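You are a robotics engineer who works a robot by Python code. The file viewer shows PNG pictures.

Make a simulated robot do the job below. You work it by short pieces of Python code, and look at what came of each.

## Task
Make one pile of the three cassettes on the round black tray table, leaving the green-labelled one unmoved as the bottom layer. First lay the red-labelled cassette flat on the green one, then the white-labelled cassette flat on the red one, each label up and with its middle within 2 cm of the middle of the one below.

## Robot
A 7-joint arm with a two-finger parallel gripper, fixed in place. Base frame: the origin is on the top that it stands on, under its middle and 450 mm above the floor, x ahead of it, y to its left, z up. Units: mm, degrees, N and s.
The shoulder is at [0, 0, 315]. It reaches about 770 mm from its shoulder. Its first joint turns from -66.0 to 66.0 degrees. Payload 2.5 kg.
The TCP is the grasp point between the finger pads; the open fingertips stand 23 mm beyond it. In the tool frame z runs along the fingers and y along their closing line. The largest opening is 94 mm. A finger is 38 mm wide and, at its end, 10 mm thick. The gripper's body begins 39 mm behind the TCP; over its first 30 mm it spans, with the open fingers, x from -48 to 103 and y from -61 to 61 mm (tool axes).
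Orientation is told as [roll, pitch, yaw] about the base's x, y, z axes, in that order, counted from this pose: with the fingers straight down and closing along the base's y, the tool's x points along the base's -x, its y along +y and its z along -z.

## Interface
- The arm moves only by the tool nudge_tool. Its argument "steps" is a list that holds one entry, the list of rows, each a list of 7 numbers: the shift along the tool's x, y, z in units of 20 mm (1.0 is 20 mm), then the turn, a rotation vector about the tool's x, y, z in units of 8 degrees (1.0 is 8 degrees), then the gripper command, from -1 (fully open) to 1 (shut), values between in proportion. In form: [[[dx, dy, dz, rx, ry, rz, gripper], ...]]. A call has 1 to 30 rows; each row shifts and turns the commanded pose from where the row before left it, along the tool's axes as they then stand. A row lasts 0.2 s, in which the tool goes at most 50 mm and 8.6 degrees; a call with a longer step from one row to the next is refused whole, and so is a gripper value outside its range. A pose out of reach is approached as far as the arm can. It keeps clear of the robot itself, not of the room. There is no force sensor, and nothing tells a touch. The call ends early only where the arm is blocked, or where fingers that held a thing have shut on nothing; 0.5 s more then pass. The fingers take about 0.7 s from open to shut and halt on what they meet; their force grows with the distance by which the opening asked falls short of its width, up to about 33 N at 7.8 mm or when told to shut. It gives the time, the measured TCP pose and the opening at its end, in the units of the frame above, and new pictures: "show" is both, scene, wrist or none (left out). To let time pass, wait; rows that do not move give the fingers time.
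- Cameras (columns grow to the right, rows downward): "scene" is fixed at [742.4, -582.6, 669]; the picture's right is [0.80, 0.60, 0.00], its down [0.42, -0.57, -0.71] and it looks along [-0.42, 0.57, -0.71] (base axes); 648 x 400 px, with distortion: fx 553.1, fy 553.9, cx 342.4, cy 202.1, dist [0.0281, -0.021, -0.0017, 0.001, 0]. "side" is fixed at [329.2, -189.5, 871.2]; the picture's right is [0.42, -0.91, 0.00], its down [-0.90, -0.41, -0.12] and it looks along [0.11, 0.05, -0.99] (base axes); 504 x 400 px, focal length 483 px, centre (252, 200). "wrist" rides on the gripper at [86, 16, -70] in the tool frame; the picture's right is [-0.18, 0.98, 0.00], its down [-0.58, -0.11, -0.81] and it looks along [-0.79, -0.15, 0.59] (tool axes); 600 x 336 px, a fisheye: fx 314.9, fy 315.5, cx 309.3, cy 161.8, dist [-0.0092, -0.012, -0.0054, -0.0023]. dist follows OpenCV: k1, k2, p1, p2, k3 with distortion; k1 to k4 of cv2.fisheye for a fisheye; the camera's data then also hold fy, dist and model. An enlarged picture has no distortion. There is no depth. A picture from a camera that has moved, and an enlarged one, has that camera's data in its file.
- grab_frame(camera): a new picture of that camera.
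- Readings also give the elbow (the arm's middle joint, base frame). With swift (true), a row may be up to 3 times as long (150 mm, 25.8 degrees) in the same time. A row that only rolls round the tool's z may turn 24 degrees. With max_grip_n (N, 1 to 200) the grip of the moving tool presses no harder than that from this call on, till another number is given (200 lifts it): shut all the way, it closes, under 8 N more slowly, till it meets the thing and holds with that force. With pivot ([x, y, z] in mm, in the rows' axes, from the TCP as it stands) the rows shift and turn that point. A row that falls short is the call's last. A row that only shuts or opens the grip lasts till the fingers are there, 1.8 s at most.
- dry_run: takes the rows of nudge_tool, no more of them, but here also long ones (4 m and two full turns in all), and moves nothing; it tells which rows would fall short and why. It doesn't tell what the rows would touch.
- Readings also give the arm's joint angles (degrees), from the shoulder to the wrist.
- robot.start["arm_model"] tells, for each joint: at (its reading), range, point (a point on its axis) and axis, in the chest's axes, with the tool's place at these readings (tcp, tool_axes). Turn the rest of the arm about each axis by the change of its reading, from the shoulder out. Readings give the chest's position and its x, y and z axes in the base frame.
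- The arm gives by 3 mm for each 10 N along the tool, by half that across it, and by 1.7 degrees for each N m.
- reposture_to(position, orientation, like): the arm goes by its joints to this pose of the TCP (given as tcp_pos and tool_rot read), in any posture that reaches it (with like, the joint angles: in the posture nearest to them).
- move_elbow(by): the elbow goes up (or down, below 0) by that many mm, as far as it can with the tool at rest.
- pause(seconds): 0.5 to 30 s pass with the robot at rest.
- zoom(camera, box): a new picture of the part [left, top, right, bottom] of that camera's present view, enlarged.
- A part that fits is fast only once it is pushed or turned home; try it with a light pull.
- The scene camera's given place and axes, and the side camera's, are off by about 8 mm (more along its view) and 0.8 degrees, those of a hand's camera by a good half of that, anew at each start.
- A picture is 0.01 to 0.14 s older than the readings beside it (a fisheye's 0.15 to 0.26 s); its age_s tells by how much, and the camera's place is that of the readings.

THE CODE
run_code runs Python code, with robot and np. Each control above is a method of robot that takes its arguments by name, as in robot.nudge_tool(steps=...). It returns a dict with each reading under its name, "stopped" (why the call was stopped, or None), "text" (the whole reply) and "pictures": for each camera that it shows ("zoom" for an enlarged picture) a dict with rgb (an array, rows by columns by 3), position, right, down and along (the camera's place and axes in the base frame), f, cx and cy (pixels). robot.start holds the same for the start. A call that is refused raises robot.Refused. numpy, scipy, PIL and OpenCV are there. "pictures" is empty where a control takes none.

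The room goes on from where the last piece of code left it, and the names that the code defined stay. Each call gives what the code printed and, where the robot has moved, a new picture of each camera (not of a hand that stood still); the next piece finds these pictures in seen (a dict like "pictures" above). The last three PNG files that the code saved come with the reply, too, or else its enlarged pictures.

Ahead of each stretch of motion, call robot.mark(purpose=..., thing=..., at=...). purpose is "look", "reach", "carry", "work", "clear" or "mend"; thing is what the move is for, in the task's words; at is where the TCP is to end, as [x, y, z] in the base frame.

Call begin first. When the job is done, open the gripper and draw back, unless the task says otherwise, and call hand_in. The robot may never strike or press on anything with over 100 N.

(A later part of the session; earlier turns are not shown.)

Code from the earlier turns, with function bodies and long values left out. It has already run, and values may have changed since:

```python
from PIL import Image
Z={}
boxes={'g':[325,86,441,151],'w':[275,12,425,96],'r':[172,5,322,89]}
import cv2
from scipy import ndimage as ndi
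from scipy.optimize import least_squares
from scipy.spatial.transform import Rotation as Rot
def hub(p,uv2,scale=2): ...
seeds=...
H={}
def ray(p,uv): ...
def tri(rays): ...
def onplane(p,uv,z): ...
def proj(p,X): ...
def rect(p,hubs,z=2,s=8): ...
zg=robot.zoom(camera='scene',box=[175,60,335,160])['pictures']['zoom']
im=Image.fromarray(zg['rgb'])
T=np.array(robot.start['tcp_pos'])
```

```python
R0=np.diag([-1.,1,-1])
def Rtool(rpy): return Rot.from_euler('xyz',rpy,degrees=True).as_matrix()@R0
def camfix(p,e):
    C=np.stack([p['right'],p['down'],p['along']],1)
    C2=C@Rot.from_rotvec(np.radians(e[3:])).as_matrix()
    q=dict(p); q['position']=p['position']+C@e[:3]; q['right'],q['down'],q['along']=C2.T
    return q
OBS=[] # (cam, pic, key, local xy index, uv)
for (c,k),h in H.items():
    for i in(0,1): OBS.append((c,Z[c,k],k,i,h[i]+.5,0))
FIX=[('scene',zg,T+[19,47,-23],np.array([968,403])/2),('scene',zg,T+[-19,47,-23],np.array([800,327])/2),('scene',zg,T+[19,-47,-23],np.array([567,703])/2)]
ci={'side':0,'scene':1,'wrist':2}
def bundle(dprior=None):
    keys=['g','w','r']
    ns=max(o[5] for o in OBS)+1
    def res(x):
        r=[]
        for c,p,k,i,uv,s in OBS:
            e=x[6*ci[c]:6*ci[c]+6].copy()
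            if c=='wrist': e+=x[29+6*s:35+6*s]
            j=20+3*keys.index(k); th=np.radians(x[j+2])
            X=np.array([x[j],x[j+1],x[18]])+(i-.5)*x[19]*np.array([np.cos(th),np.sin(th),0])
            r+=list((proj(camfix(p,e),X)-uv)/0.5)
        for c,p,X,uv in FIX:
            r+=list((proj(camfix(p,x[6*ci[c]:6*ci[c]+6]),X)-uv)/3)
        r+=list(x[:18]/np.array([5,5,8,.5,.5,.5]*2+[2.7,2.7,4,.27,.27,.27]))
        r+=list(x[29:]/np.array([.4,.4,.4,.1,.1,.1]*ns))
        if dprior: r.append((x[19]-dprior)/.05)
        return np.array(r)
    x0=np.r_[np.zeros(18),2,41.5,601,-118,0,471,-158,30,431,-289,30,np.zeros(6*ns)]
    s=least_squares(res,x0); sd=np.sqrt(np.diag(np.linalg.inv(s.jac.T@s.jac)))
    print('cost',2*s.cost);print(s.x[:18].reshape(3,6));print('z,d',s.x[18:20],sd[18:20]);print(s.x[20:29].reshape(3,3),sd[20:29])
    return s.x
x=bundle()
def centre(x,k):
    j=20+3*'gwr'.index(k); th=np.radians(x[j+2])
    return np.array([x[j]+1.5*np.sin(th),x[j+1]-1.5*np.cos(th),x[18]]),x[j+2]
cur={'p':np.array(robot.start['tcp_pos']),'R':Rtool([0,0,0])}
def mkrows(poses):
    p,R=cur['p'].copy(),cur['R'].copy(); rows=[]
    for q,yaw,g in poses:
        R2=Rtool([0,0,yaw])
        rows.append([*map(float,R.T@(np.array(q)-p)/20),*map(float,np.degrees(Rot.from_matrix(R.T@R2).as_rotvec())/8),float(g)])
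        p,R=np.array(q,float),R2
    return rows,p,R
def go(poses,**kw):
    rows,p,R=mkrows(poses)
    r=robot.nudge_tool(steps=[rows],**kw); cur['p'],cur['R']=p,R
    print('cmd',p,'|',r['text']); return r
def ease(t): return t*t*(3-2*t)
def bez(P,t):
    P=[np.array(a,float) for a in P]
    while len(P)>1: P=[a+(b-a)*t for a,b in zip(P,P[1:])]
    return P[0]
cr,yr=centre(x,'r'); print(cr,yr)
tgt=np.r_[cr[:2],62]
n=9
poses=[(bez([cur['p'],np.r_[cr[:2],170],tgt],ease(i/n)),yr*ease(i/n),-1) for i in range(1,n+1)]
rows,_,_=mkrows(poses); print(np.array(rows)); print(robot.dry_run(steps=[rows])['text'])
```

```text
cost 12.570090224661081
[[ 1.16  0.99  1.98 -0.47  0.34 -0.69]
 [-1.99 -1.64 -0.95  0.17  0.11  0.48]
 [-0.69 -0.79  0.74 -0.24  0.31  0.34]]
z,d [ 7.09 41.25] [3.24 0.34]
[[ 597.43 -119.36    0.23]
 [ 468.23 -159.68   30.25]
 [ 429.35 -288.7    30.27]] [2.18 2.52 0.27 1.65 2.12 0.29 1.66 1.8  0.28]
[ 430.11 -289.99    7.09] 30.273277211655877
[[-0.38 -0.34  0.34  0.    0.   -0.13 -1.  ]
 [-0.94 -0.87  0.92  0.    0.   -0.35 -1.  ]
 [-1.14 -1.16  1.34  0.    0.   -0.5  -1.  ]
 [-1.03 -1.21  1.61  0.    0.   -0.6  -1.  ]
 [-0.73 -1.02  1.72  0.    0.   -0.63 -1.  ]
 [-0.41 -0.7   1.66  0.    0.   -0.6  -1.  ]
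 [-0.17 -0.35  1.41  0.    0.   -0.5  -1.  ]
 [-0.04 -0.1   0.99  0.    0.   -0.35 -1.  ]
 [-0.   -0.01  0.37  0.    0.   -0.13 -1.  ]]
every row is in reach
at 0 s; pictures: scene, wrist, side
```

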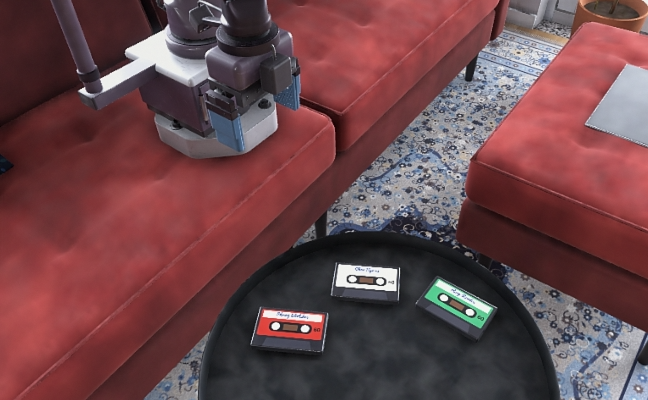

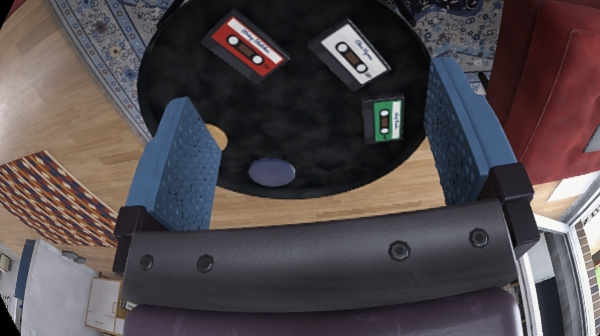

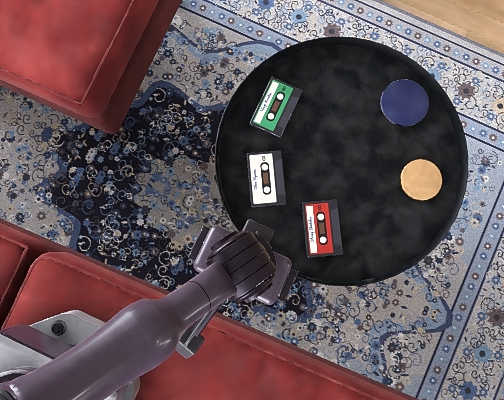

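```python
robot.mark(purpose='reach',thing='red-labelled cassette',at=[430.1,-290.0,21.0])
r1=go(poses)
W1=robot.zoom(camera='wrist',box=[170,0,430,146])['pictures']['zoom']
S1=robot.zoom(camera='scene',box=[214,265,366,360])['pictures']['zoom']
for n_,p in(('a',W1),('b',S1)):
    im=Image.fromarray(p['rgb']); im.resize((im.width*2,im.height*2),Image.BICUBIC).save(n_+'.png')
    print({kk:(v if kk!='rgb' else v.shape) for kk,v in p.items()})
```

```text
cmd [ 430.11 -289.99   62.  ] | time_s: 2.2
tcp_pos: [428.6, -289.4, 60.0]
tool_rot: [0.2, 0.1, 30.3]
finger_gap: 93.8
joint angles: [37.0, 64.7, 5.3, 69.0, -6.7, 46.7, -60.5]
elbow: [228.2, -165.6, 418.9]
joints allow a turn about the tool's z of: [270.0, -130.0]
chest position: [0.8, 0.2, 315.0]
chest axes: [[1.0, 0.0, 0.0], [0.0, 1.0, 0.0], [0.0, 0.0, 1.0]]
{'position': array([ 347.7, -320.4,  131.9]), 'right': array([-0.34,  0.94,  0.  ]), 'down': array([0.56, 0.2 , 0.8 ]), 'along': array([ 0.76,  0.27, -0.59]), 'f': 611.8, 'cx': 324.6, 'cy': 503.3, 'age_s': 0.182, 'rgb': (600, 600, 3)}
{'position': array([ 742.4, -582.6,  669. ]), 'right': array([0.8, 0.6, 0. ]), 'down': array([ 0.42, -0.57, -0.71]), 'along': array([-0.42,  0.57, -0.71]), 'f': 2320.7, 'cx': 543.7, 'cy': -263.6, 'age_s': 0.128, 'rgb': (398, 648, 3)}
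at 2 s; pictures: scene, wrist, side, a.png, b.png
```

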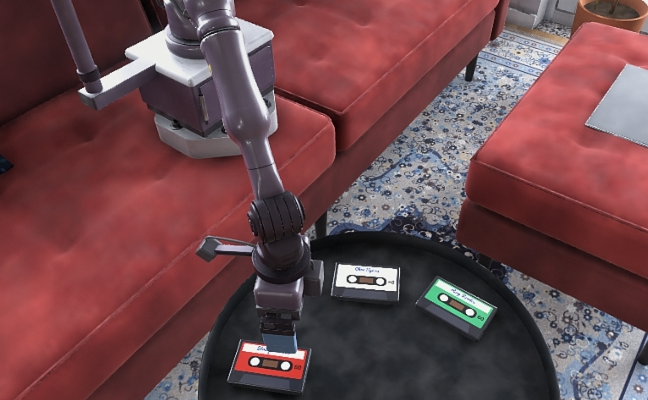

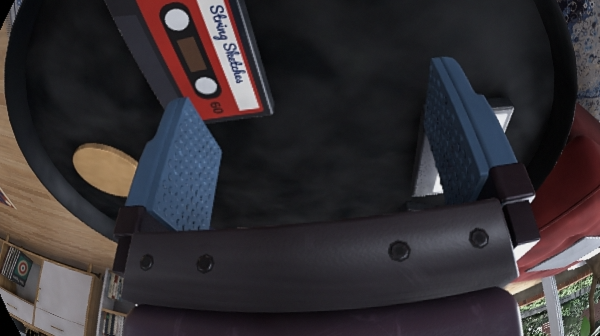

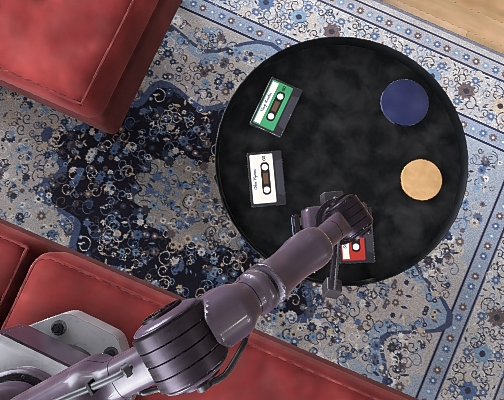

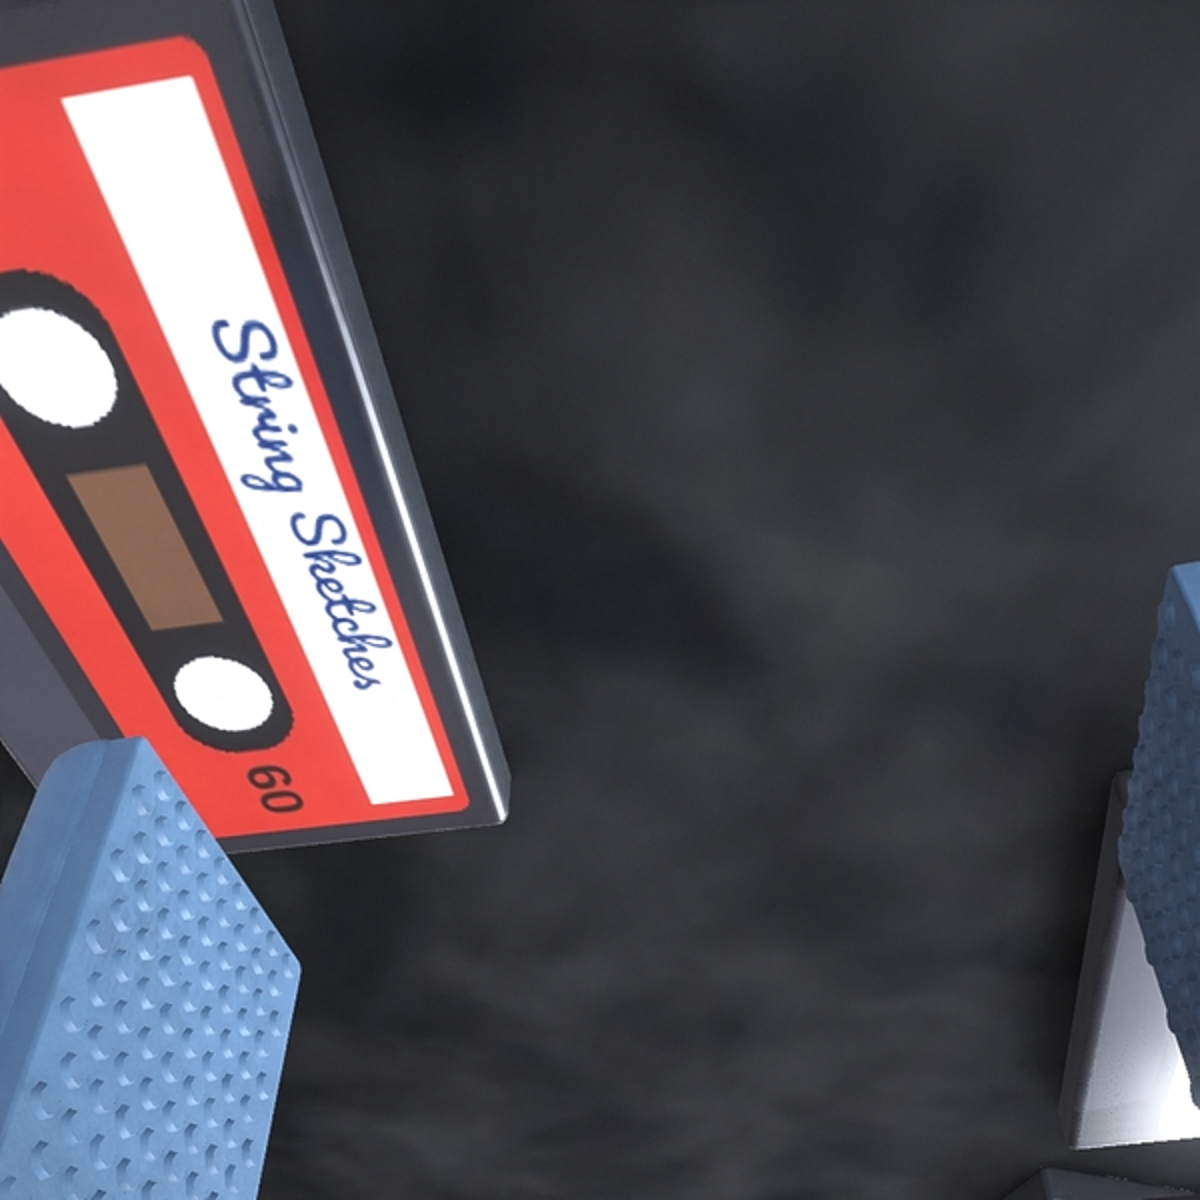

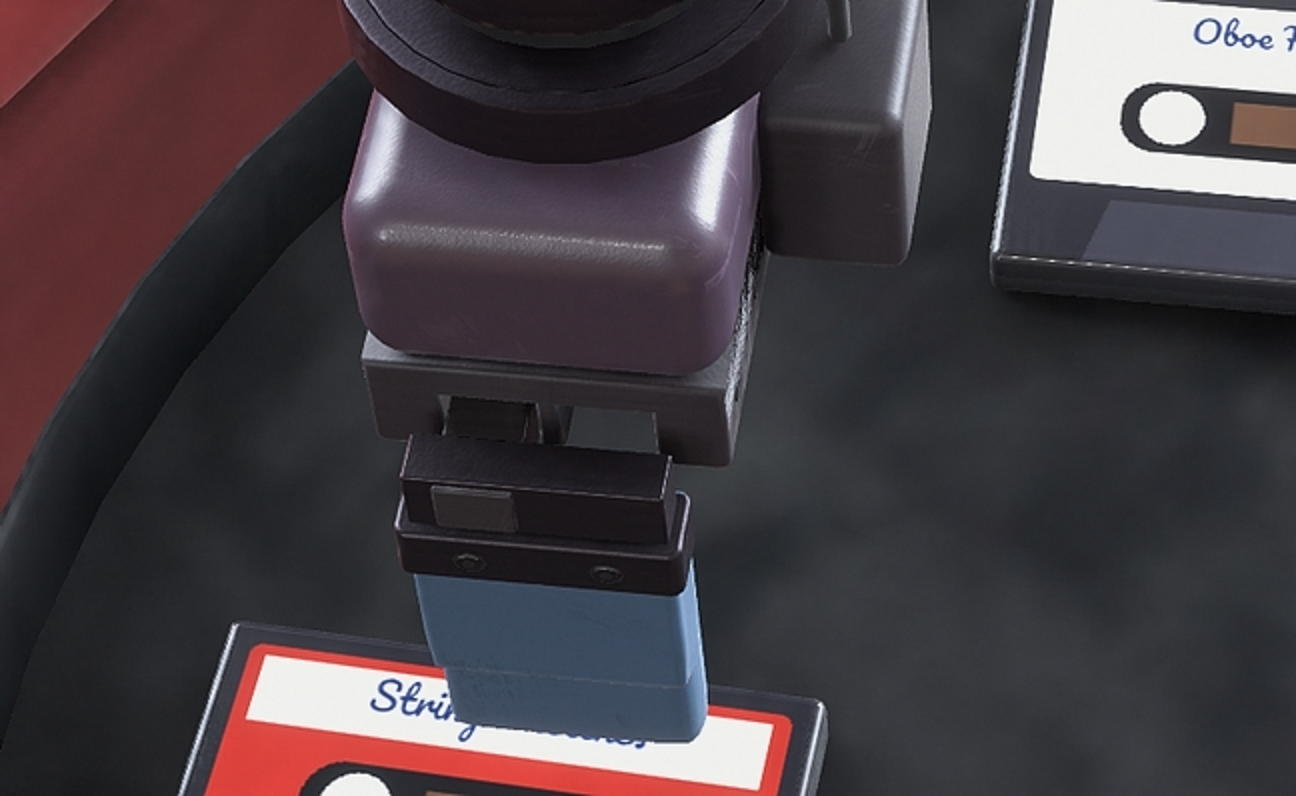

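```python
Z1={}
Z1['wrist','r']=robot.zoom(camera='wrist',box=[90,0,310,124])['pictures']['zoom']
Z1['scene','r']=robot.zoom(camera='scene',box=[214,328,326,398])['pictures']['zoom']
Z1['side','r']=robot.zoom(camera='side',box=[290,200,400,290])['pictures']['zoom']
for n_,p in zip('abc',Z1.values()):
    im=Image.fromarray(p['rgb']); im.resize((im.width*2,im.height*2),Image.BICUBIC).save(n_+'.png')
    print({kk:(v if kk!='rgb' else v.shape) for kk,v in p.items()})
SB={'g':[400,272,512,342],'w':[310,248,422,318]}
for k in 'gw':
    p=robot.zoom(camera='scene',box=SB[k])['pictures']['zoom']
    print(k,[hub(p,uv)[0]-H['scene',k][i] for i,uv in enumerate(seeds['scene',k])])
```

```text
{'position': array([ 347.7, -320.4,  131.9]), 'right': array([-0.34,  0.94,  0.  ]), 'down': array([0.56, 0.2 , 0.8 ]), 'along': array([ 0.76,  0.27, -0.59]), 'f': 614.1, 'cx': 598.4, 'cy': 557.1, 'age_s': 0.182, 'rgb': (600, 600, 3)}
{'position': array([ 742.4, -582.6,  669. ]), 'right': array([0.8, 0.6, 0. ]), 'down': array([ 0.42, -0.57, -0.71]), 'along': array([-0.42,  0.57, -0.71]), 'f': 3155.2, 'cx': 736.6, 'cy': -716.7, 'age_s': 0.128, 'rgb': (398, 648, 3)}
{'position': array([ 329.2, -189.5,  871.2]), 'right': array([ 0.42, -0.91,  0.  ]), 'down': array([-0.9 , -0.41, -0.12]), 'along': array([ 0.11,  0.05, -0.99]), 'f': 2146.3, 'cx': -161.3, 'cy': 0.0, 'age_s': 0.094, 'rgb': (400, 504, 3)}
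g [array([ 0.02, -0.02]), array([-0.  , -0.01])]
w [array([-0., -0.]), array([0.02, 0.  ])]
at 2 s; pictures: a.png, b.png, c.png
```

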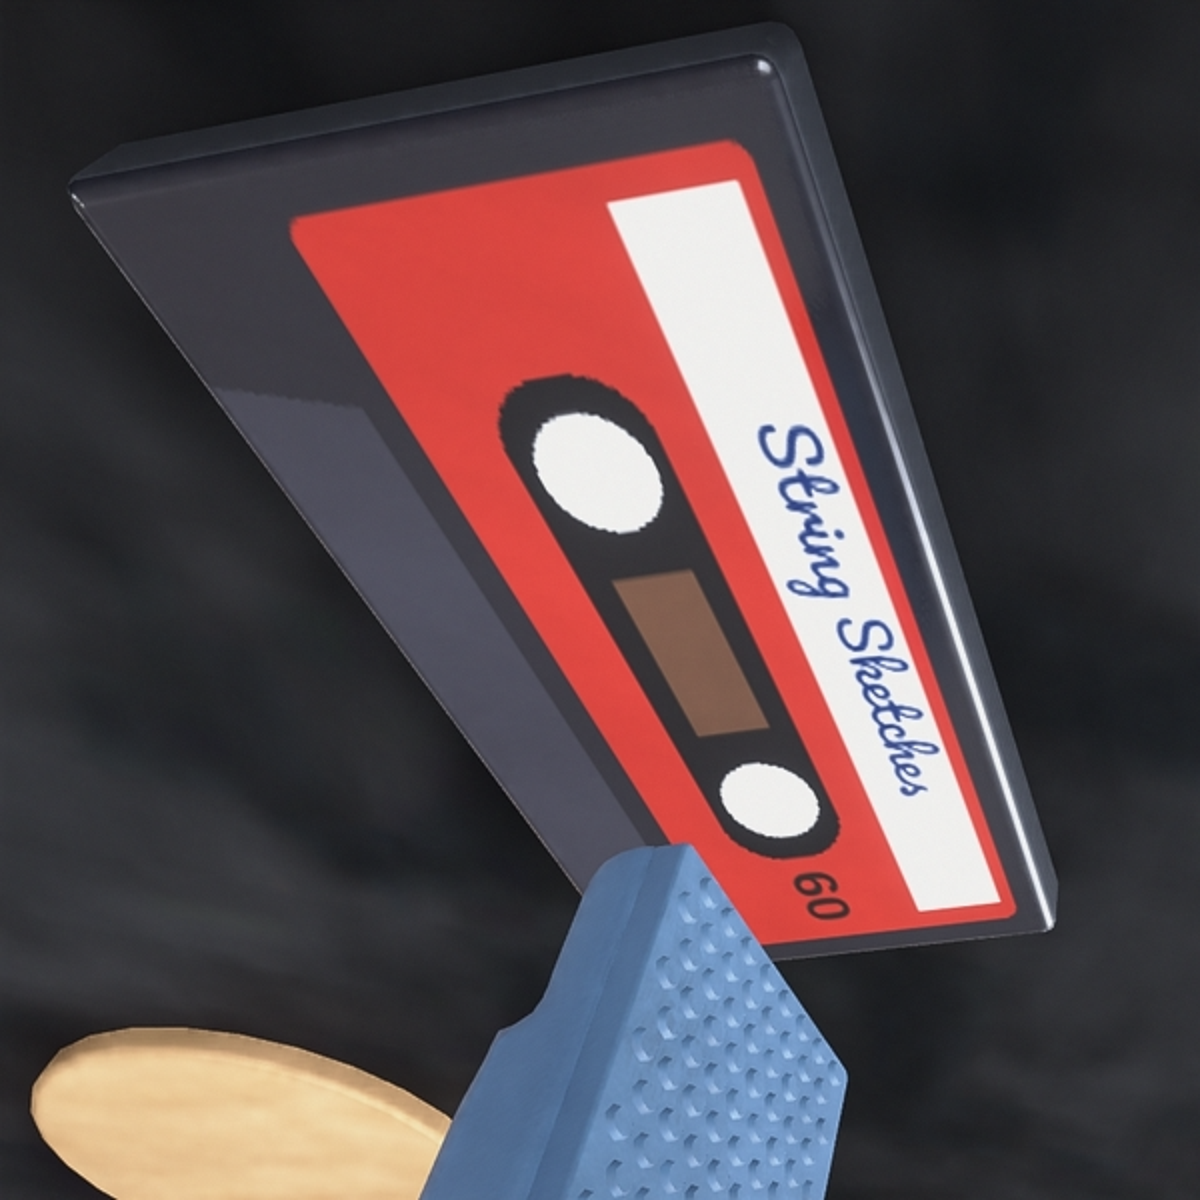

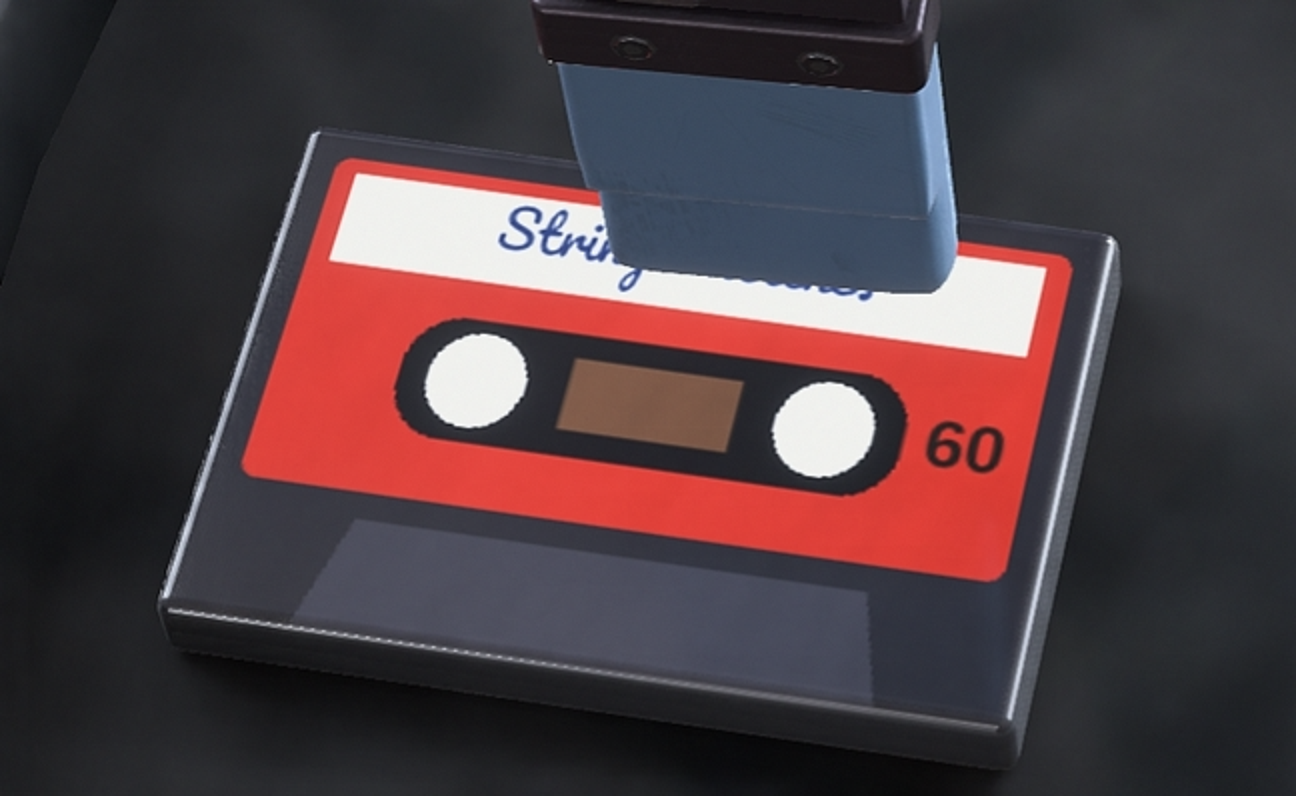

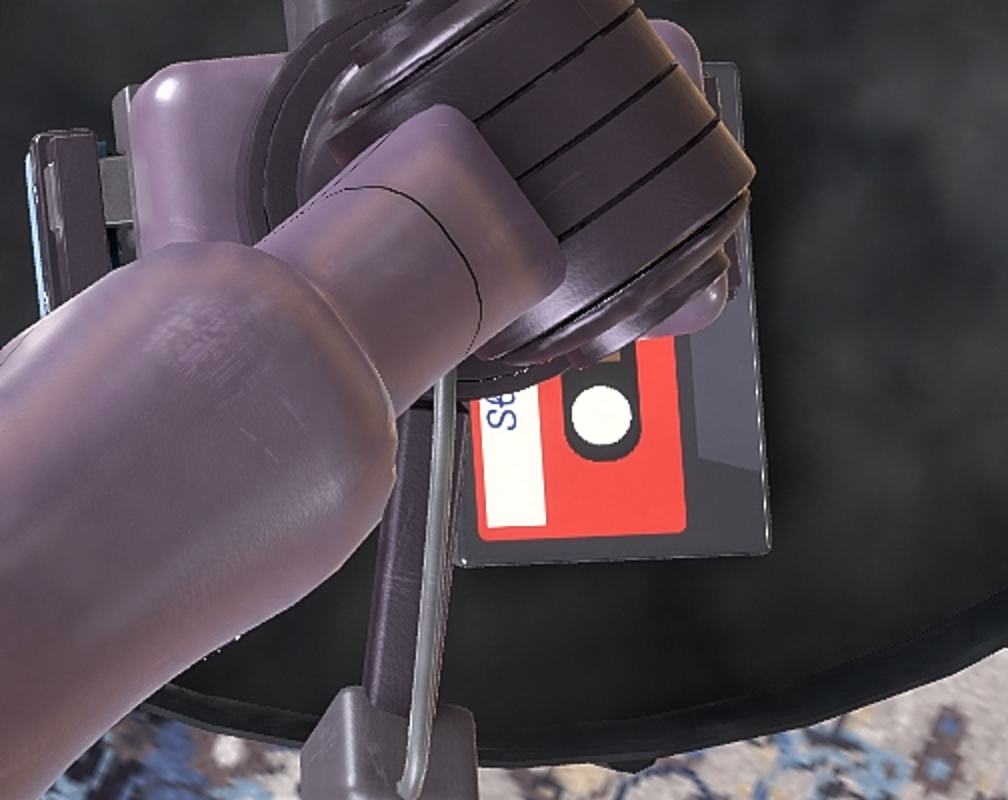

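```python
def cframe(x_,y_,z_,th):
    t=np.radians(th); return np.array([x_,y_,z_]),np.array([np.cos(t),np.sin(t),0]),np.array([-np.sin(t),np.cos(t),0])
def feats(p,hubs,z,kind,s=10):
    A=onplane(p,hubs[0]+.5,z);B=onplane(p,hubs[1]+.5,z)
    c=(A+B)/2; sc=np.linalg.norm(B-A)/41.5; ex=(B-A)/np.linalg.norm(B-A)*sc; ey=np.cross([0,0,1],ex)
    xs=np.arange(-55*s,55*s)/s; ys=np.arange(-40*s,40*s)/s
    X=c+xs[None,:,None]*ex+ys[:,None,None]*ey
    uv=proj(p,X.reshape(-1,3)).reshape(len(ys),len(xs),2).astype(np.float32)-.5
    im=cv2.remap(p['rgb'],uv[...,0],uv[...,1],cv2.INTER_CUBIC).astype(float); g=im.min(2)
    out={}
    back=lambda a,b: proj(p,c+a*ex+b*ey)
    for i in (0,1):
        u=int((55+(i-.5)*41.5)*s);v=40*s
        lab,_=ndi.label(g>(g[v,u]+45)/2); yy,xx=np.nonzero(lab==lab[v,u])
        out[i]=back(xs[xx].mean(),ys[yy].mean())
    if kind=='strip':
        def edge(axis,pos,rng):
            pts=[]
            for t in rng:
                d=np.arange(-1.3,1.31,.1)+pos
                a,b=(d,np.full_like(d,t)) if axis==0 else (np.full_like(d,t),d)
                v=ndi.map_coordinates(g,[(b+40)*s,(a+55)*s],order=1)
                gr=np.abs(np.gradient(v)); gr=np.clip(gr-gr.max()*.4,0,None)
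                pts.append((t,(gr*d).sum()/gr.sum()))
            pts=np.array(pts); return np.polyfit(pts[:,0],pts[:,1],1)
        n=2
        for sx in(-1,1):
            for y0 in(12.4,24.4):
                ex_=np.polyval(edge(0,sx*42.2,np.arange(14,23,.5)),y0)
                ey_=np.polyval(edge(1,y0,sx*np.arange(33,41,.5)),sx*37)
                out[n]=back(ex_,ey_); n+=1
    return out
OB=[]
for (c,k),h in H.items():
    for i,uv in feats(Z[c,k],h,5,'strip' if k!='w' else '').items(): OB.append((c,Z[c,k],k,i,uv,0))
for c,sd in (('wrist',[(598,472),(770,800)]),('scene',[(476,380),(824,430)])):
    p=Z1[c,'r']
    for i,uv in feats(p,[hub(p,u)[0] for u in sd],5,'strip').items(): OB.append((c,p,'r2',i,uv,1)); print(c,i,uv*2)
OB.append(('side',Z1['side','r'],'r2',0,hub(Z1['side','r'],(602,415))[0]+.5,1))
T1=np.array(r1['tcp_pos']);R1=Rtool(r1['tool_rot'])
# finger pad tip corners in wrist view
for sx in(-1,1):
    for sy in(-1,1): print(sx,sy,proj(W1,T1+R1@[19*sx,46.9*sy,23])*2)
def bundle2(init,lev):
    keys=list(init); ns=max(o[5] for o in OB)+1; nk=len(keys); o0=24+3*nk
    def res(x):
        r=[]
        d,a,b0,b1,th_=x[19:24]
        L=[(-d/2,0),(d/2,0),(-a,b0),(-a,b1),(a,b0),(a,b1)]
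        for c,p,k,i,uv,s in OB:
            e=x[6*ci[c]:6*ci[c]+6].copy()
            if c=='wrist': e+=x[o0+6*s:o0+6+6*s]
            j=24+3*keys.index(k); o,ex,ey=cframe(x[j],x[j+1],x[18]+lev.get(k,0)*th_,x[j+2])
            r+=list((proj(camfix(p,e),o+L[i][0]*ex+L[i][1]*ey)-uv)/0.35)
        for c,p,X,uv in FIX:
            r+=list((proj(camfix(p,x[6*ci[c]:6*ci[c]+6]),X)-uv)/3.5)
        r+=list(x[:18]/np.array([5,5,8,.5,.5,.5]*2+[2.7,2.7,4,.27,.27,.27]))
        r+=list(x[o0:]/np.array([.5,.5,.5,.12,.12,.12]*ns)); r.append(th_-12)
        return np.array(r)
    x0=np.r_[np.zeros(18),5,41.5,42.2,12.4,24.4,12,np.ravel([init[k] for k in keys]),np.zeros(6*ns)]
    s=least_squares(res,x0); sd=np.sqrt(np.diag(np.linalg.inv(s.jac.T@s.jac)))
    print('cost',2*s.cost,len(s.fun));print(s.x[:18].reshape(3,6));print('z,d..',s.x[18:24],sd[18:24])
    C={}
    for i,k in enumerate(keys):
        j=24+3*i;o,ex,ey=cframe(s.x[j],s.x[j+1],s.x[18],s.x[j+2]);C[k]=(o-1.5*ey,s.x[j+2]);print(k,C[k],sd[j:j+3])
    return s.x,C
init={'g':[598,-119,0],'w':[468,-160,30],'r':[429,-289,30],'r2':[440,-345,28]}
x,C=bundle2(init,{})
```

```text
wrist 0 [598.88 475.12]
wrist 1 [770.2  801.68]
wrist 2 [605.94 202.97]
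wrist 3 [737.77 179.57]
wrist 4 [918.73 911.54]
wrist 5 [1001.13  902.29]
scene 0 [476.13 380.53]
scene 1 [823.94 429.5 ]
scene 2 [328.65 260.58]
scene 3 [356.28 172.99]
scene 4 [1026.66  357.63]
scene 5 [1046.94  267.84]
-1 -1 [312.41 934.26]
-1 1 [1118.61  833.26]
1 -1 [153.59 686.41]
1 1 [1171.76  522.75]
cost 49.50934434783512 147
[[ 8.79  4.86  0.72 -0.22 -0.23 -0.58]
 [-3.   -2.03 -2.6   0.12  0.21  0.53]
 [-1.16 -1.96  0.43 -0.19  0.41  0.44]]
z,d.. [ 5.11 41.43 42.05 12.53 24.34 12.  ] [1.5  0.14 0.14 0.05 0.09 1.  ]
g (array([ 598.01, -119.86,    5.11]), np.float64(0.1841842805367564)) [1.25 1.1  0.18]
w (array([ 468.94, -160.07,    5.11]), np.float64(30.189899817721788)) [1.06 0.98 0.22]
r (array([ 429.64, -289.49,    5.11]), np.float64(30.19635400173975)) [1.19 1.03 0.19]
r2 (array([ 443.7 , -347.54,    5.11]), np.float64(27.566820845594403)) [1.3  1.11 0.19]
at 2 s; pictures: none, as the robot has not moved
```

```python
Wf=camfix(W1,x[12:18])
obsf={(-1,-1):(300,968),(-1,1):(1121,862),(1,-1):(143,737),(1,1):(1172,565)}
for (sx,sy),uv in obsf.items():
    o,d=ray(Wf,np.array(uv)/2); o=R1.T@(o-T1); d=R1.T@d
    print(sx,sy,proj(Wf,T1+R1@[19*sx,46.9*sy,23])*2,uv,o+d*(46.9*sy-o[1])/d[1],o+d*(19*sx-o[0])/d[0])
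FIX0=list(FIX)
FIX=FIX0+[('wrist',W1,T1+R1@[19*sx,46.9*sy,23],np.array(uv)/2) for (sx,sy),uv in obsf.items()]
x,C=bundle2(init,{})
def drawbox(p,c,yaw,h=12,L=50,Wd=31.8,sc=2):
    im=cv2.resize((255*(p['rgb']/255.)**.55).astype(np.uint8),None,fx=sc,fy=sc,interpolation=cv2.INTER_CUBIC)
    o,ex,ey=cframe(*c,yaw)
    for dz,col in((0,(0,255,0)),(-h,(255,255,0))):
        P=np.array([o+a*L*ex+b*Wd*ey+[0,0,dz] for a,b in((1,1),(1,-1),(-1,-1),(-1,1))])
        cv2.polylines(im,[np.round(proj(p,P)*sc-.5).astype(np.int32)],True,col,1)
    return Image.fromarray(im)
drawbox(camfix(Z1['scene','r'],x[6:12]),*C['r2']).save('a.png')
drawbox(camfix(Z1['wrist','r'],x[12:18]+x[-6:]),*C['r2']).save('b.png')
drawbox(camfix(Z['wrist','g'],x[12:18]+x[-12:-6]),*C['g']).save('c.png')
```

```text
-1 -1 [311.05 948.75] (300, 968) [-17.35 -46.9   18.8 ] [-19.   -47.86  20.21]
-1 1 [1119.55  843.4 ] (1121, 862) [-20.53  46.9   21.62] [-19.    46.42  20.32]
1 -1 [150.87 704.32] (143, 737) [ 18.59 -46.9   18.84] [ 19.   -46.54  18.31]
1 1 [1174.22  536.73] (1172, 565) [16.65 46.9  22.38] [19.   45.77 19.29]
cost 55.53735575204717 155
[[ 8.1   5.79  1.42 -0.21 -0.25 -0.48]
 [-3.91 -1.8  -1.66  0.09  0.26  0.61]
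 [-0.51 -4.37  0.63 -0.19  0.36  0.51]]
z,d.. [ 2.92 41.5  42.12 12.55 24.38 12.  ] [0.88 0.12 0.12 0.05 0.08 1.  ]
g (array([ 597.46, -119.44,    2.92]), np.float64(0.08922971549393198)) [0.95 0.88 0.16]
w (array([ 468.1 , -159.49,    2.92]), np.float64(30.087997411741867)) [0.65 0.62 0.2 ]
r (array([ 428.49, -289.04,    2.92]), np.float64(30.09402432017868)) [0.62 0.56 0.16]
r2 (array([ 442.48, -347.2 ,    2.92]), np.float64(27.472672430448174)) [0.7  0.63 0.16]
at 2 s; pictures: a.png, b.png, c.png
```

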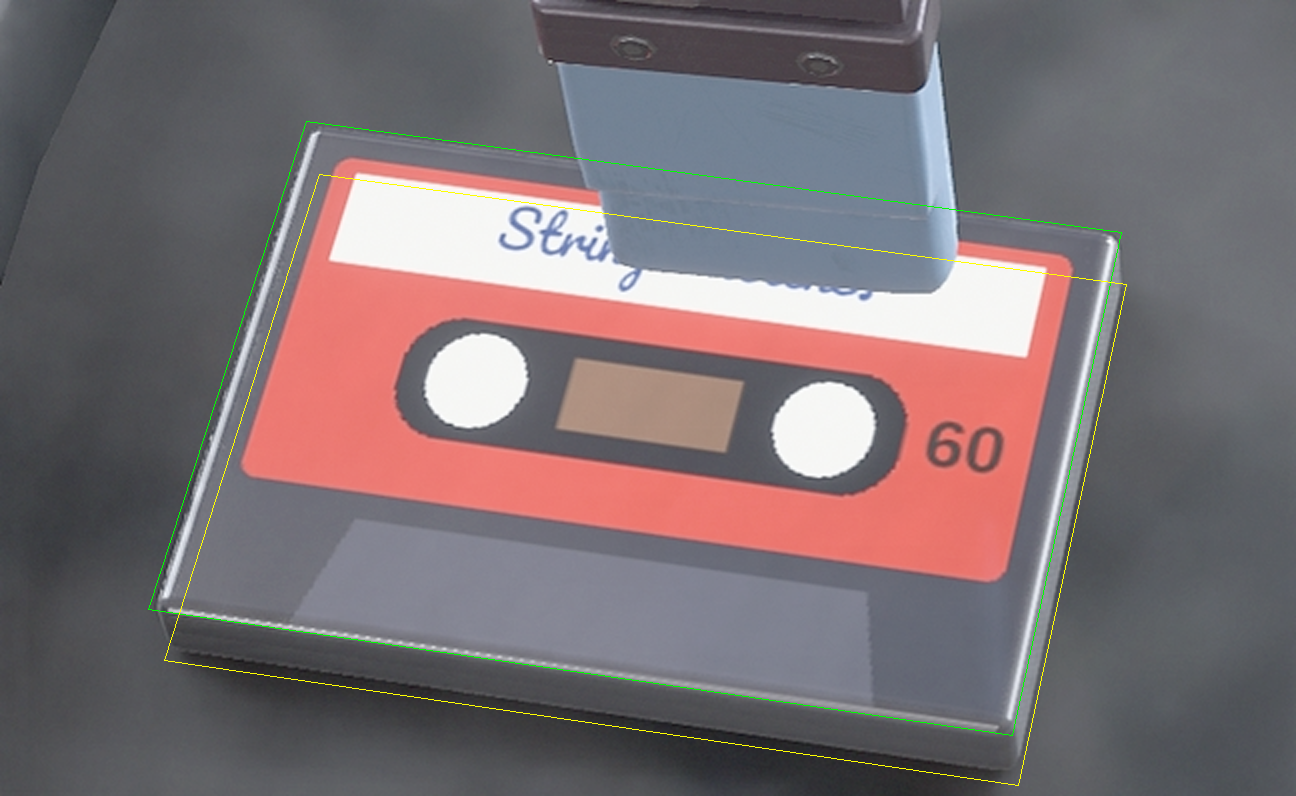

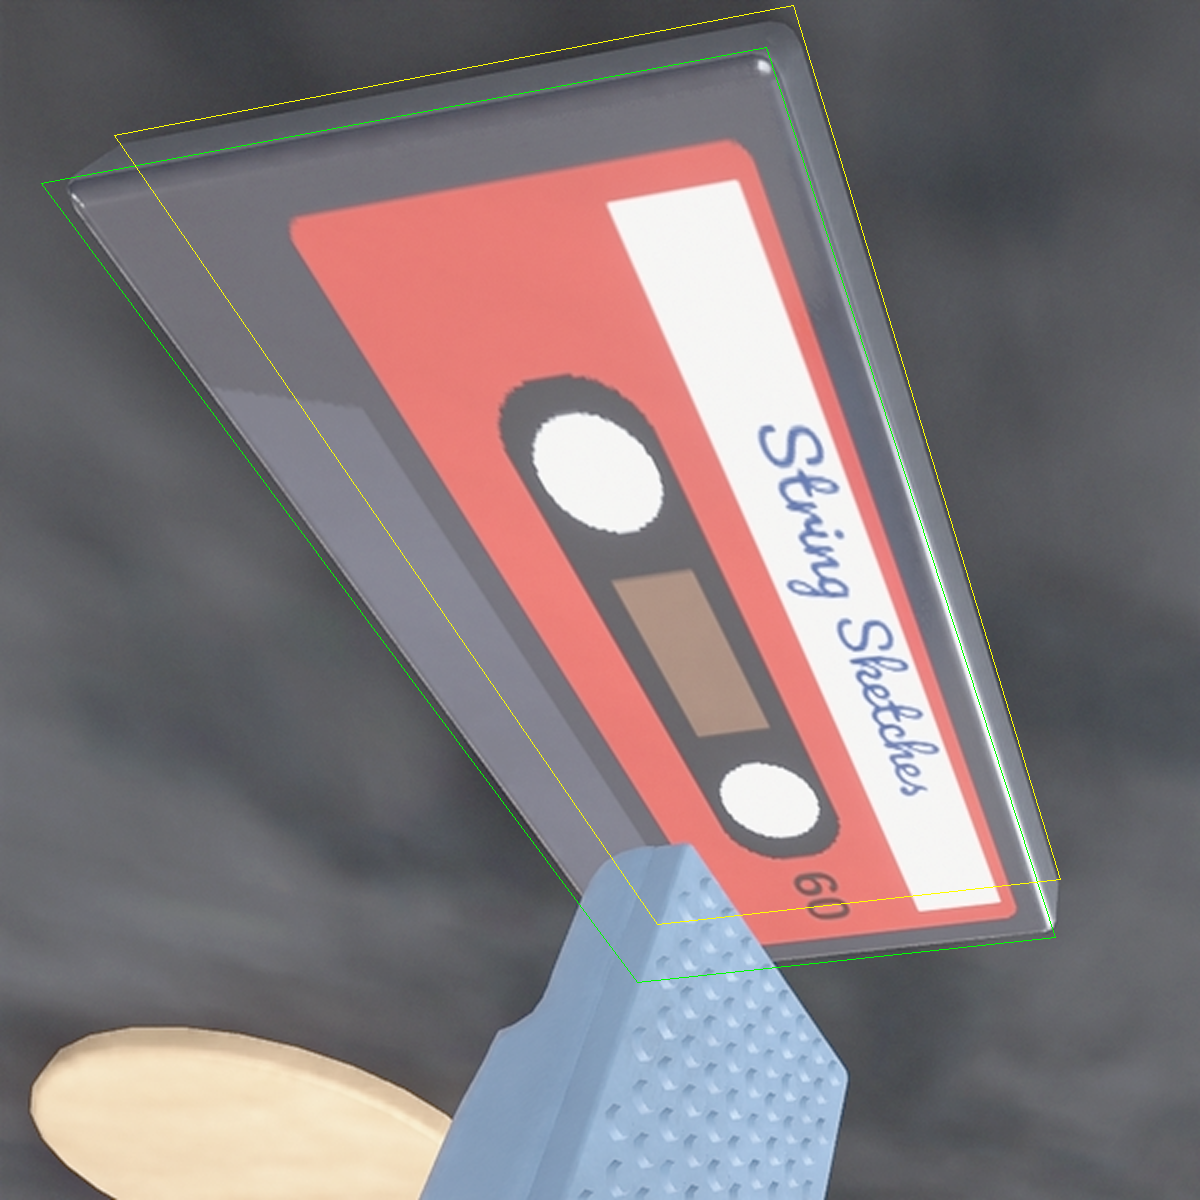

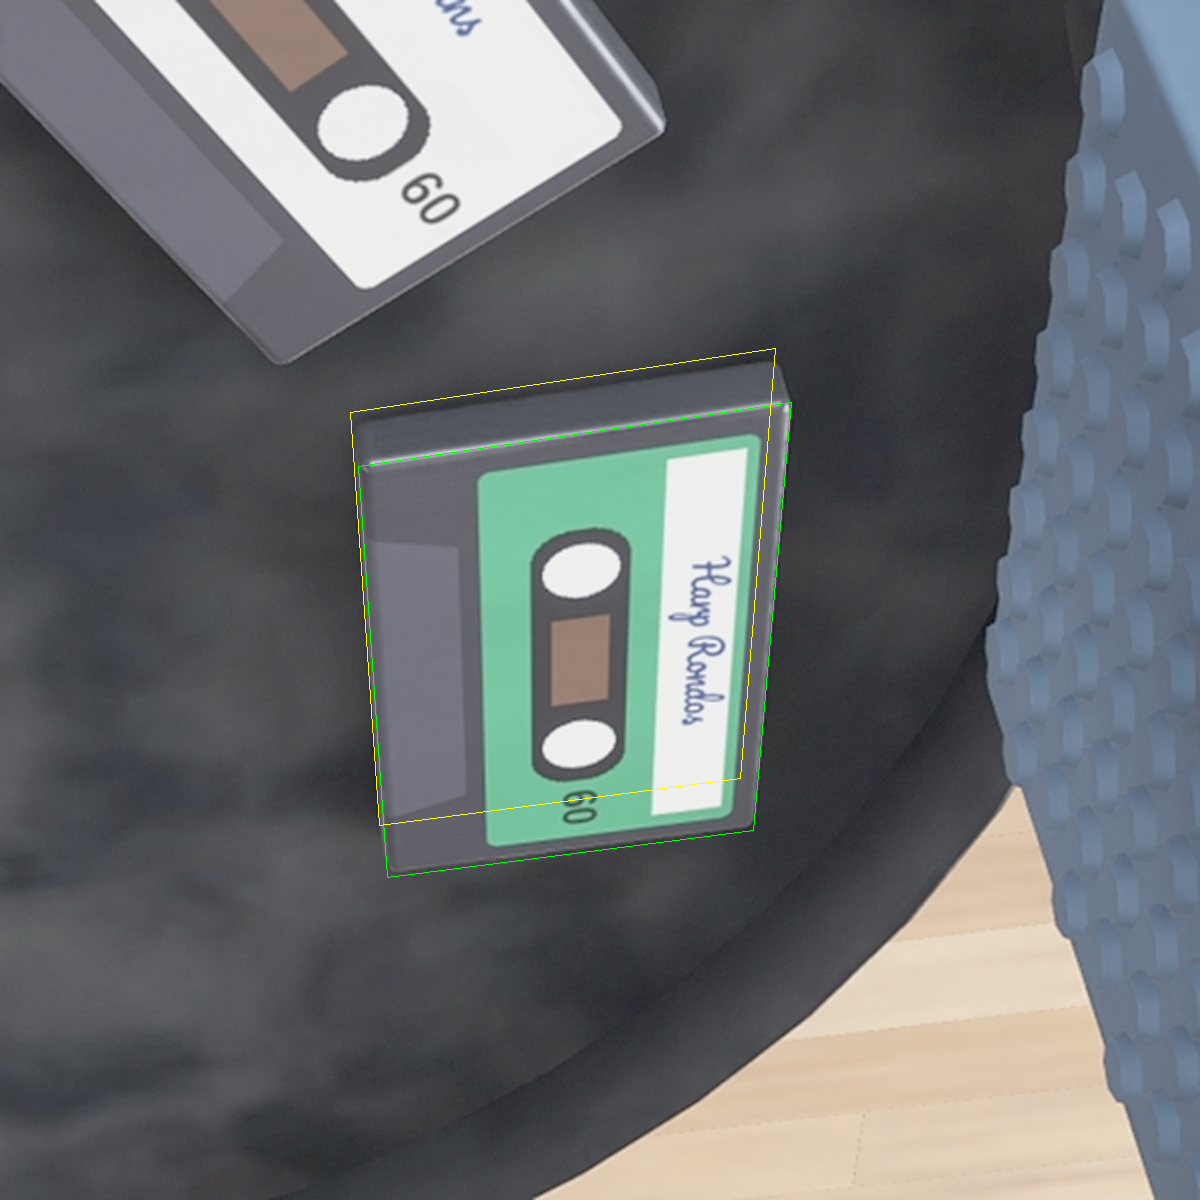

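```python
cur['p']=T1.copy()
cr=np.array([442.8,-347.3]); yr=27.5; y0=30.27
robot.mark(purpose='reach',thing='red-labelled cassette',at=[442.8,-347.3,18.5])
n=5
poses=[(bez([cur['p'],np.r_[cr,58],np.r_[cr,37]],ease(i/n)),y0+(yr-y0)*ease(i/n),-1) for i in range(1,n+1)]
r2=go(poses)
W2=robot.zoom(camera='wrist',box=[170,5,430,151])['pictures']['zoom']
S2=robot.zoom(camera='scene',box=[214,328,326,398])['pictures']['zoom']
drawbox(camfix(W2,x[12:18]),*C['r2'],h=11).save('a.png')
drawbox(camfix(S2,x[6:12]),*C['r2'],h=11).save('b.png')
```

```text
cmd [ 442.8 -347.3   37. ] | time_s: 3.7
tcp_pos: [444.4, -347.2, 38.0]
tool_rot: [-0.1, 0.0, 27.7]
finger_gap: 93.8
joint angles: [40.0, 77.7, 5.2, 46.0, -6.1, 56.5, -63.1]
elbow: [227.8, -189.3, 351.1]
joints allow a turn about the tool's z of: [250.0, -120.0]
chest position: [0.8, 0.2, 315.0]
chest axes: [[1.0, 0.0, 0.0], [0.0, 1.0, 0.0], [0.0, 0.0, 1.0]]
at 4 s; pictures: scene, wrist, side, a.png, b.png
```

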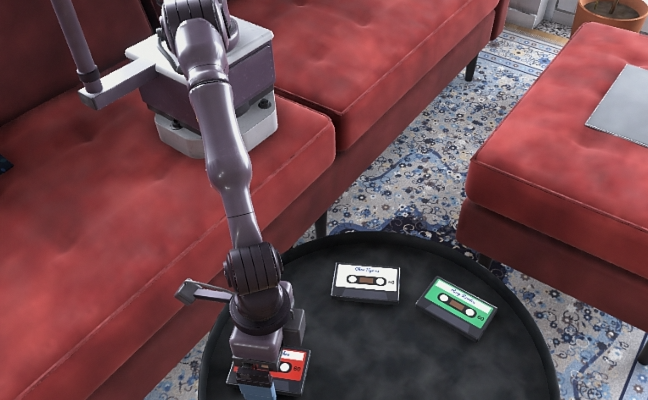

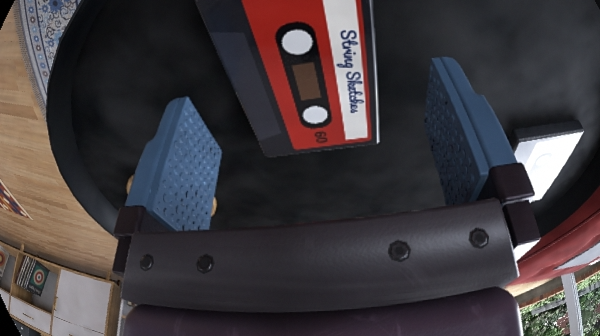

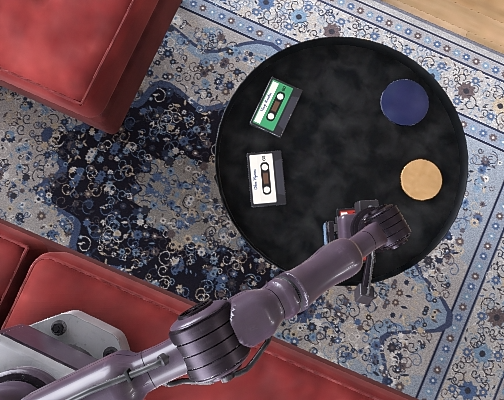

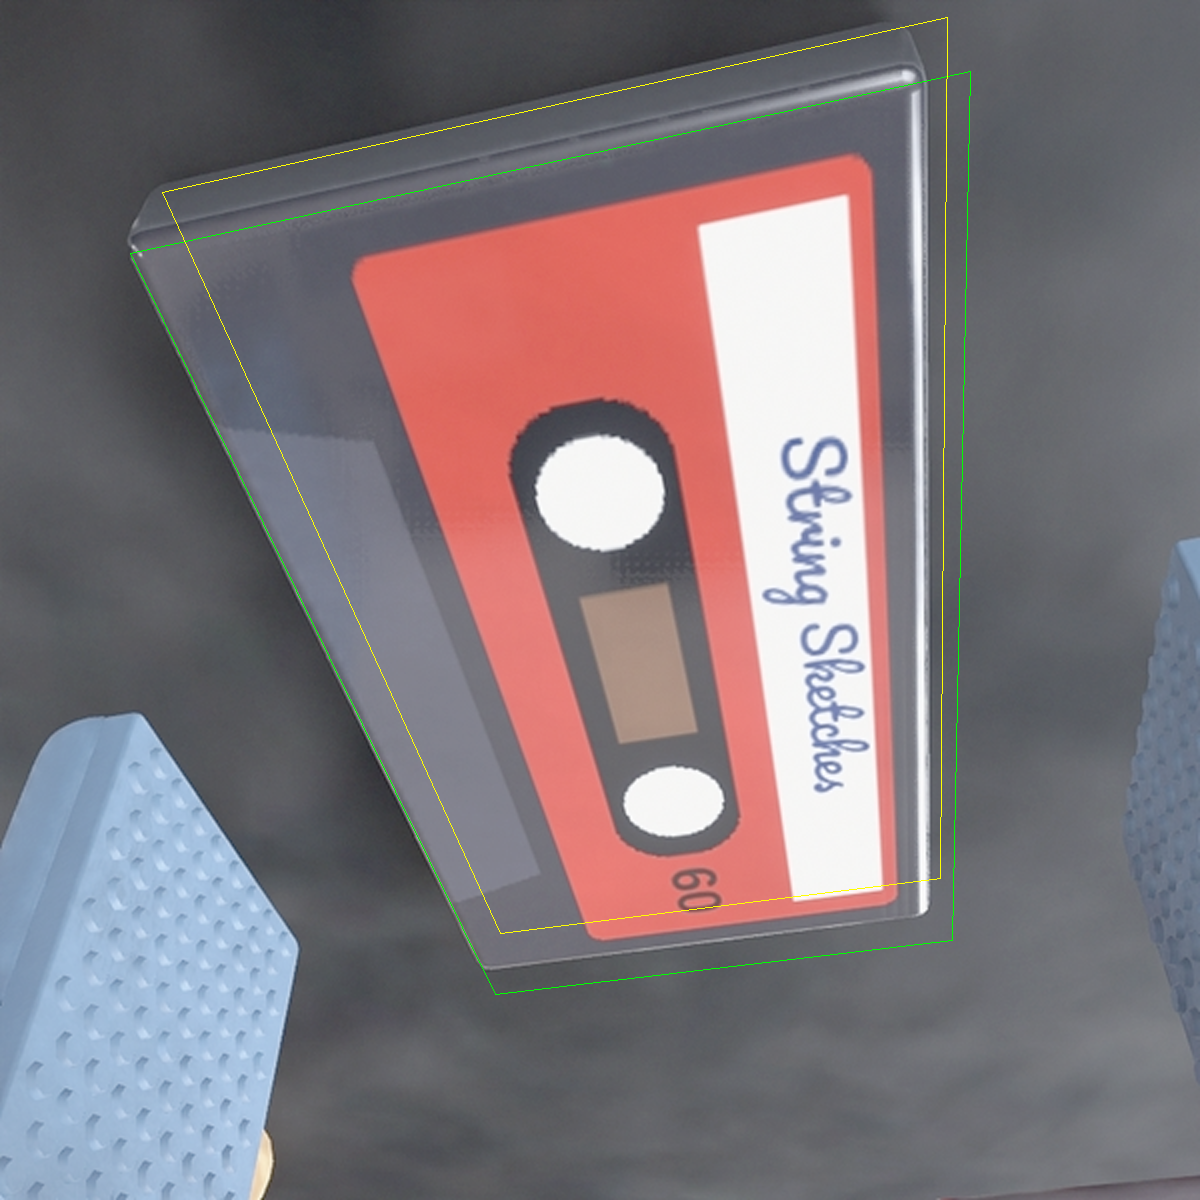

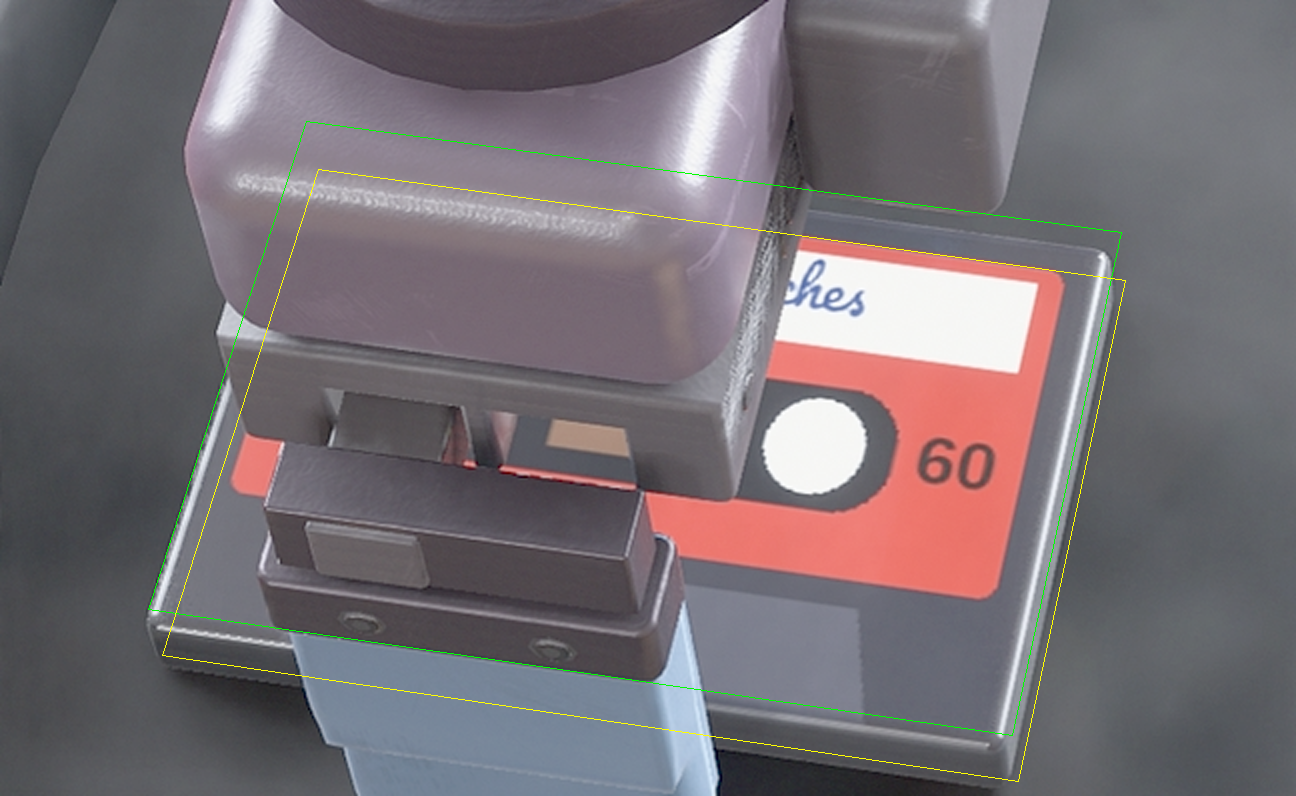

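```python
import time
zz=robot.zoom(camera='wrist',box=[170,5,430,151]); W2b=zz['pictures']['zoom']
S2b=robot.zoom(camera='scene',box=[214,328,326,398])['pictures']['zoom']
print(hub(W2,(600,492))[0]-hub(W2b,(600,492))[0],hub(S2,(815,446))[0]-hub(S2b,(815,446))[0],W2['position'],W2b['position'])
OBall=list(OB)
for i,uv in feats(W2b,[hub(W2b,u)[0] for u in[(600,492),(673,801)]],4,'strip').items(): OB.append(('wrist',W2b,'r3',i,uv,2))
h1=hub(S2b,(815,446))[0]
OB.append(('scene',S2b,'r3',1,h1+.5,2))
init['r3']=[443,-348,27.5]
FIXa=list(FIX)
for F in (FIX0,FIXa):
    FIX=F
    x,C=bundle2(init,{}); print(x[-18:].reshape(3,6))
```

```text
[-0.02  0.06] [ 0.01 -0.01] [ 361.5 -372.7  108.9] [ 361.5 -372.7  108.9]
cost 69.5671977174333 167
[[ 9.03  5.12 -2.89 -0.2  -0.28 -0.6 ]
 [-2.49 -2.01 -6.33  0.07  0.2   0.52]
 [-1.67 -2.2  -0.34 -0.13  0.48  0.52]]
z,d.. [ 2.77 41.72 42.33 12.61 24.49 12.  ] [1.41 0.12 0.12 0.05 0.08 1.  ]
g (array([ 599.23, -118.92,    2.77]), np.float64(0.21027433039273405)) [1.13 0.99 0.17]
w (array([ 469.3 , -159.48,    2.77]), np.float64(30.215128506513384)) [1.02 0.92 0.21]
r (array([ 429.73, -289.77,    2.77]), np.float64(30.21639599555187)) [1.17 0.97 0.17]
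r2 (array([ 443.89, -348.19,    2.77]), np.float64(27.595821122031616)) [1.27 1.02 0.17]
r3 (array([ 444.4 , -350.38,    2.77]), np.float64(27.525385009753894)) [1.27 1.02 0.21]
[[ 0.05 -0.32 -0.07 -0.05  0.06  0.08]
 [-0.02 -0.67  1.05  0.12  0.04  0.01]
 [-0.09  0.91 -0.99 -0.1  -0.    0.01]]
cost 76.22914520461927 175
[[ 8.47  5.67 -1.81 -0.19 -0.31 -0.53]
 [-3.01 -1.77 -4.99  0.05  0.24  0.57]
 [-0.86 -4.19  0.21 -0.13  0.46  0.57]]
z,d.. [ 0.82 41.75 42.37 12.62 24.5  12.  ] [0.73 0.1  0.1  0.04 0.07 1.  ]
g (array([ 598.79, -118.27,    0.82]), np.float64(0.15059911148911095)) [0.8  0.77 0.14]
w (array([ 468.69, -158.73,    0.82]), np.float64(30.15186071471299)) [0.58 0.55 0.19]
r (array([ 428.93, -289.09,    0.82]), np.float64(30.152305730546644)) [0.53 0.47 0.14]
r2 (array([ 443.03, -347.58,    0.82]), np.float64(27.53657865571645)) [0.59 0.51 0.14]
r3 (array([ 443.55, -349.78,    0.82]), np.float64(27.480892505750006)) [0.59 0.51 0.19]
[[-0.06 -0.28 -0.4  -0.04  0.05  0.08]
 [ 0.08 -0.57  1.08  0.1   0.04  0.02]
 [-0.05  0.95 -1.01 -0.1  -0.    0.  ]]
at 4 s; pictures: 029_zoom.png, 030_zoom.png
```

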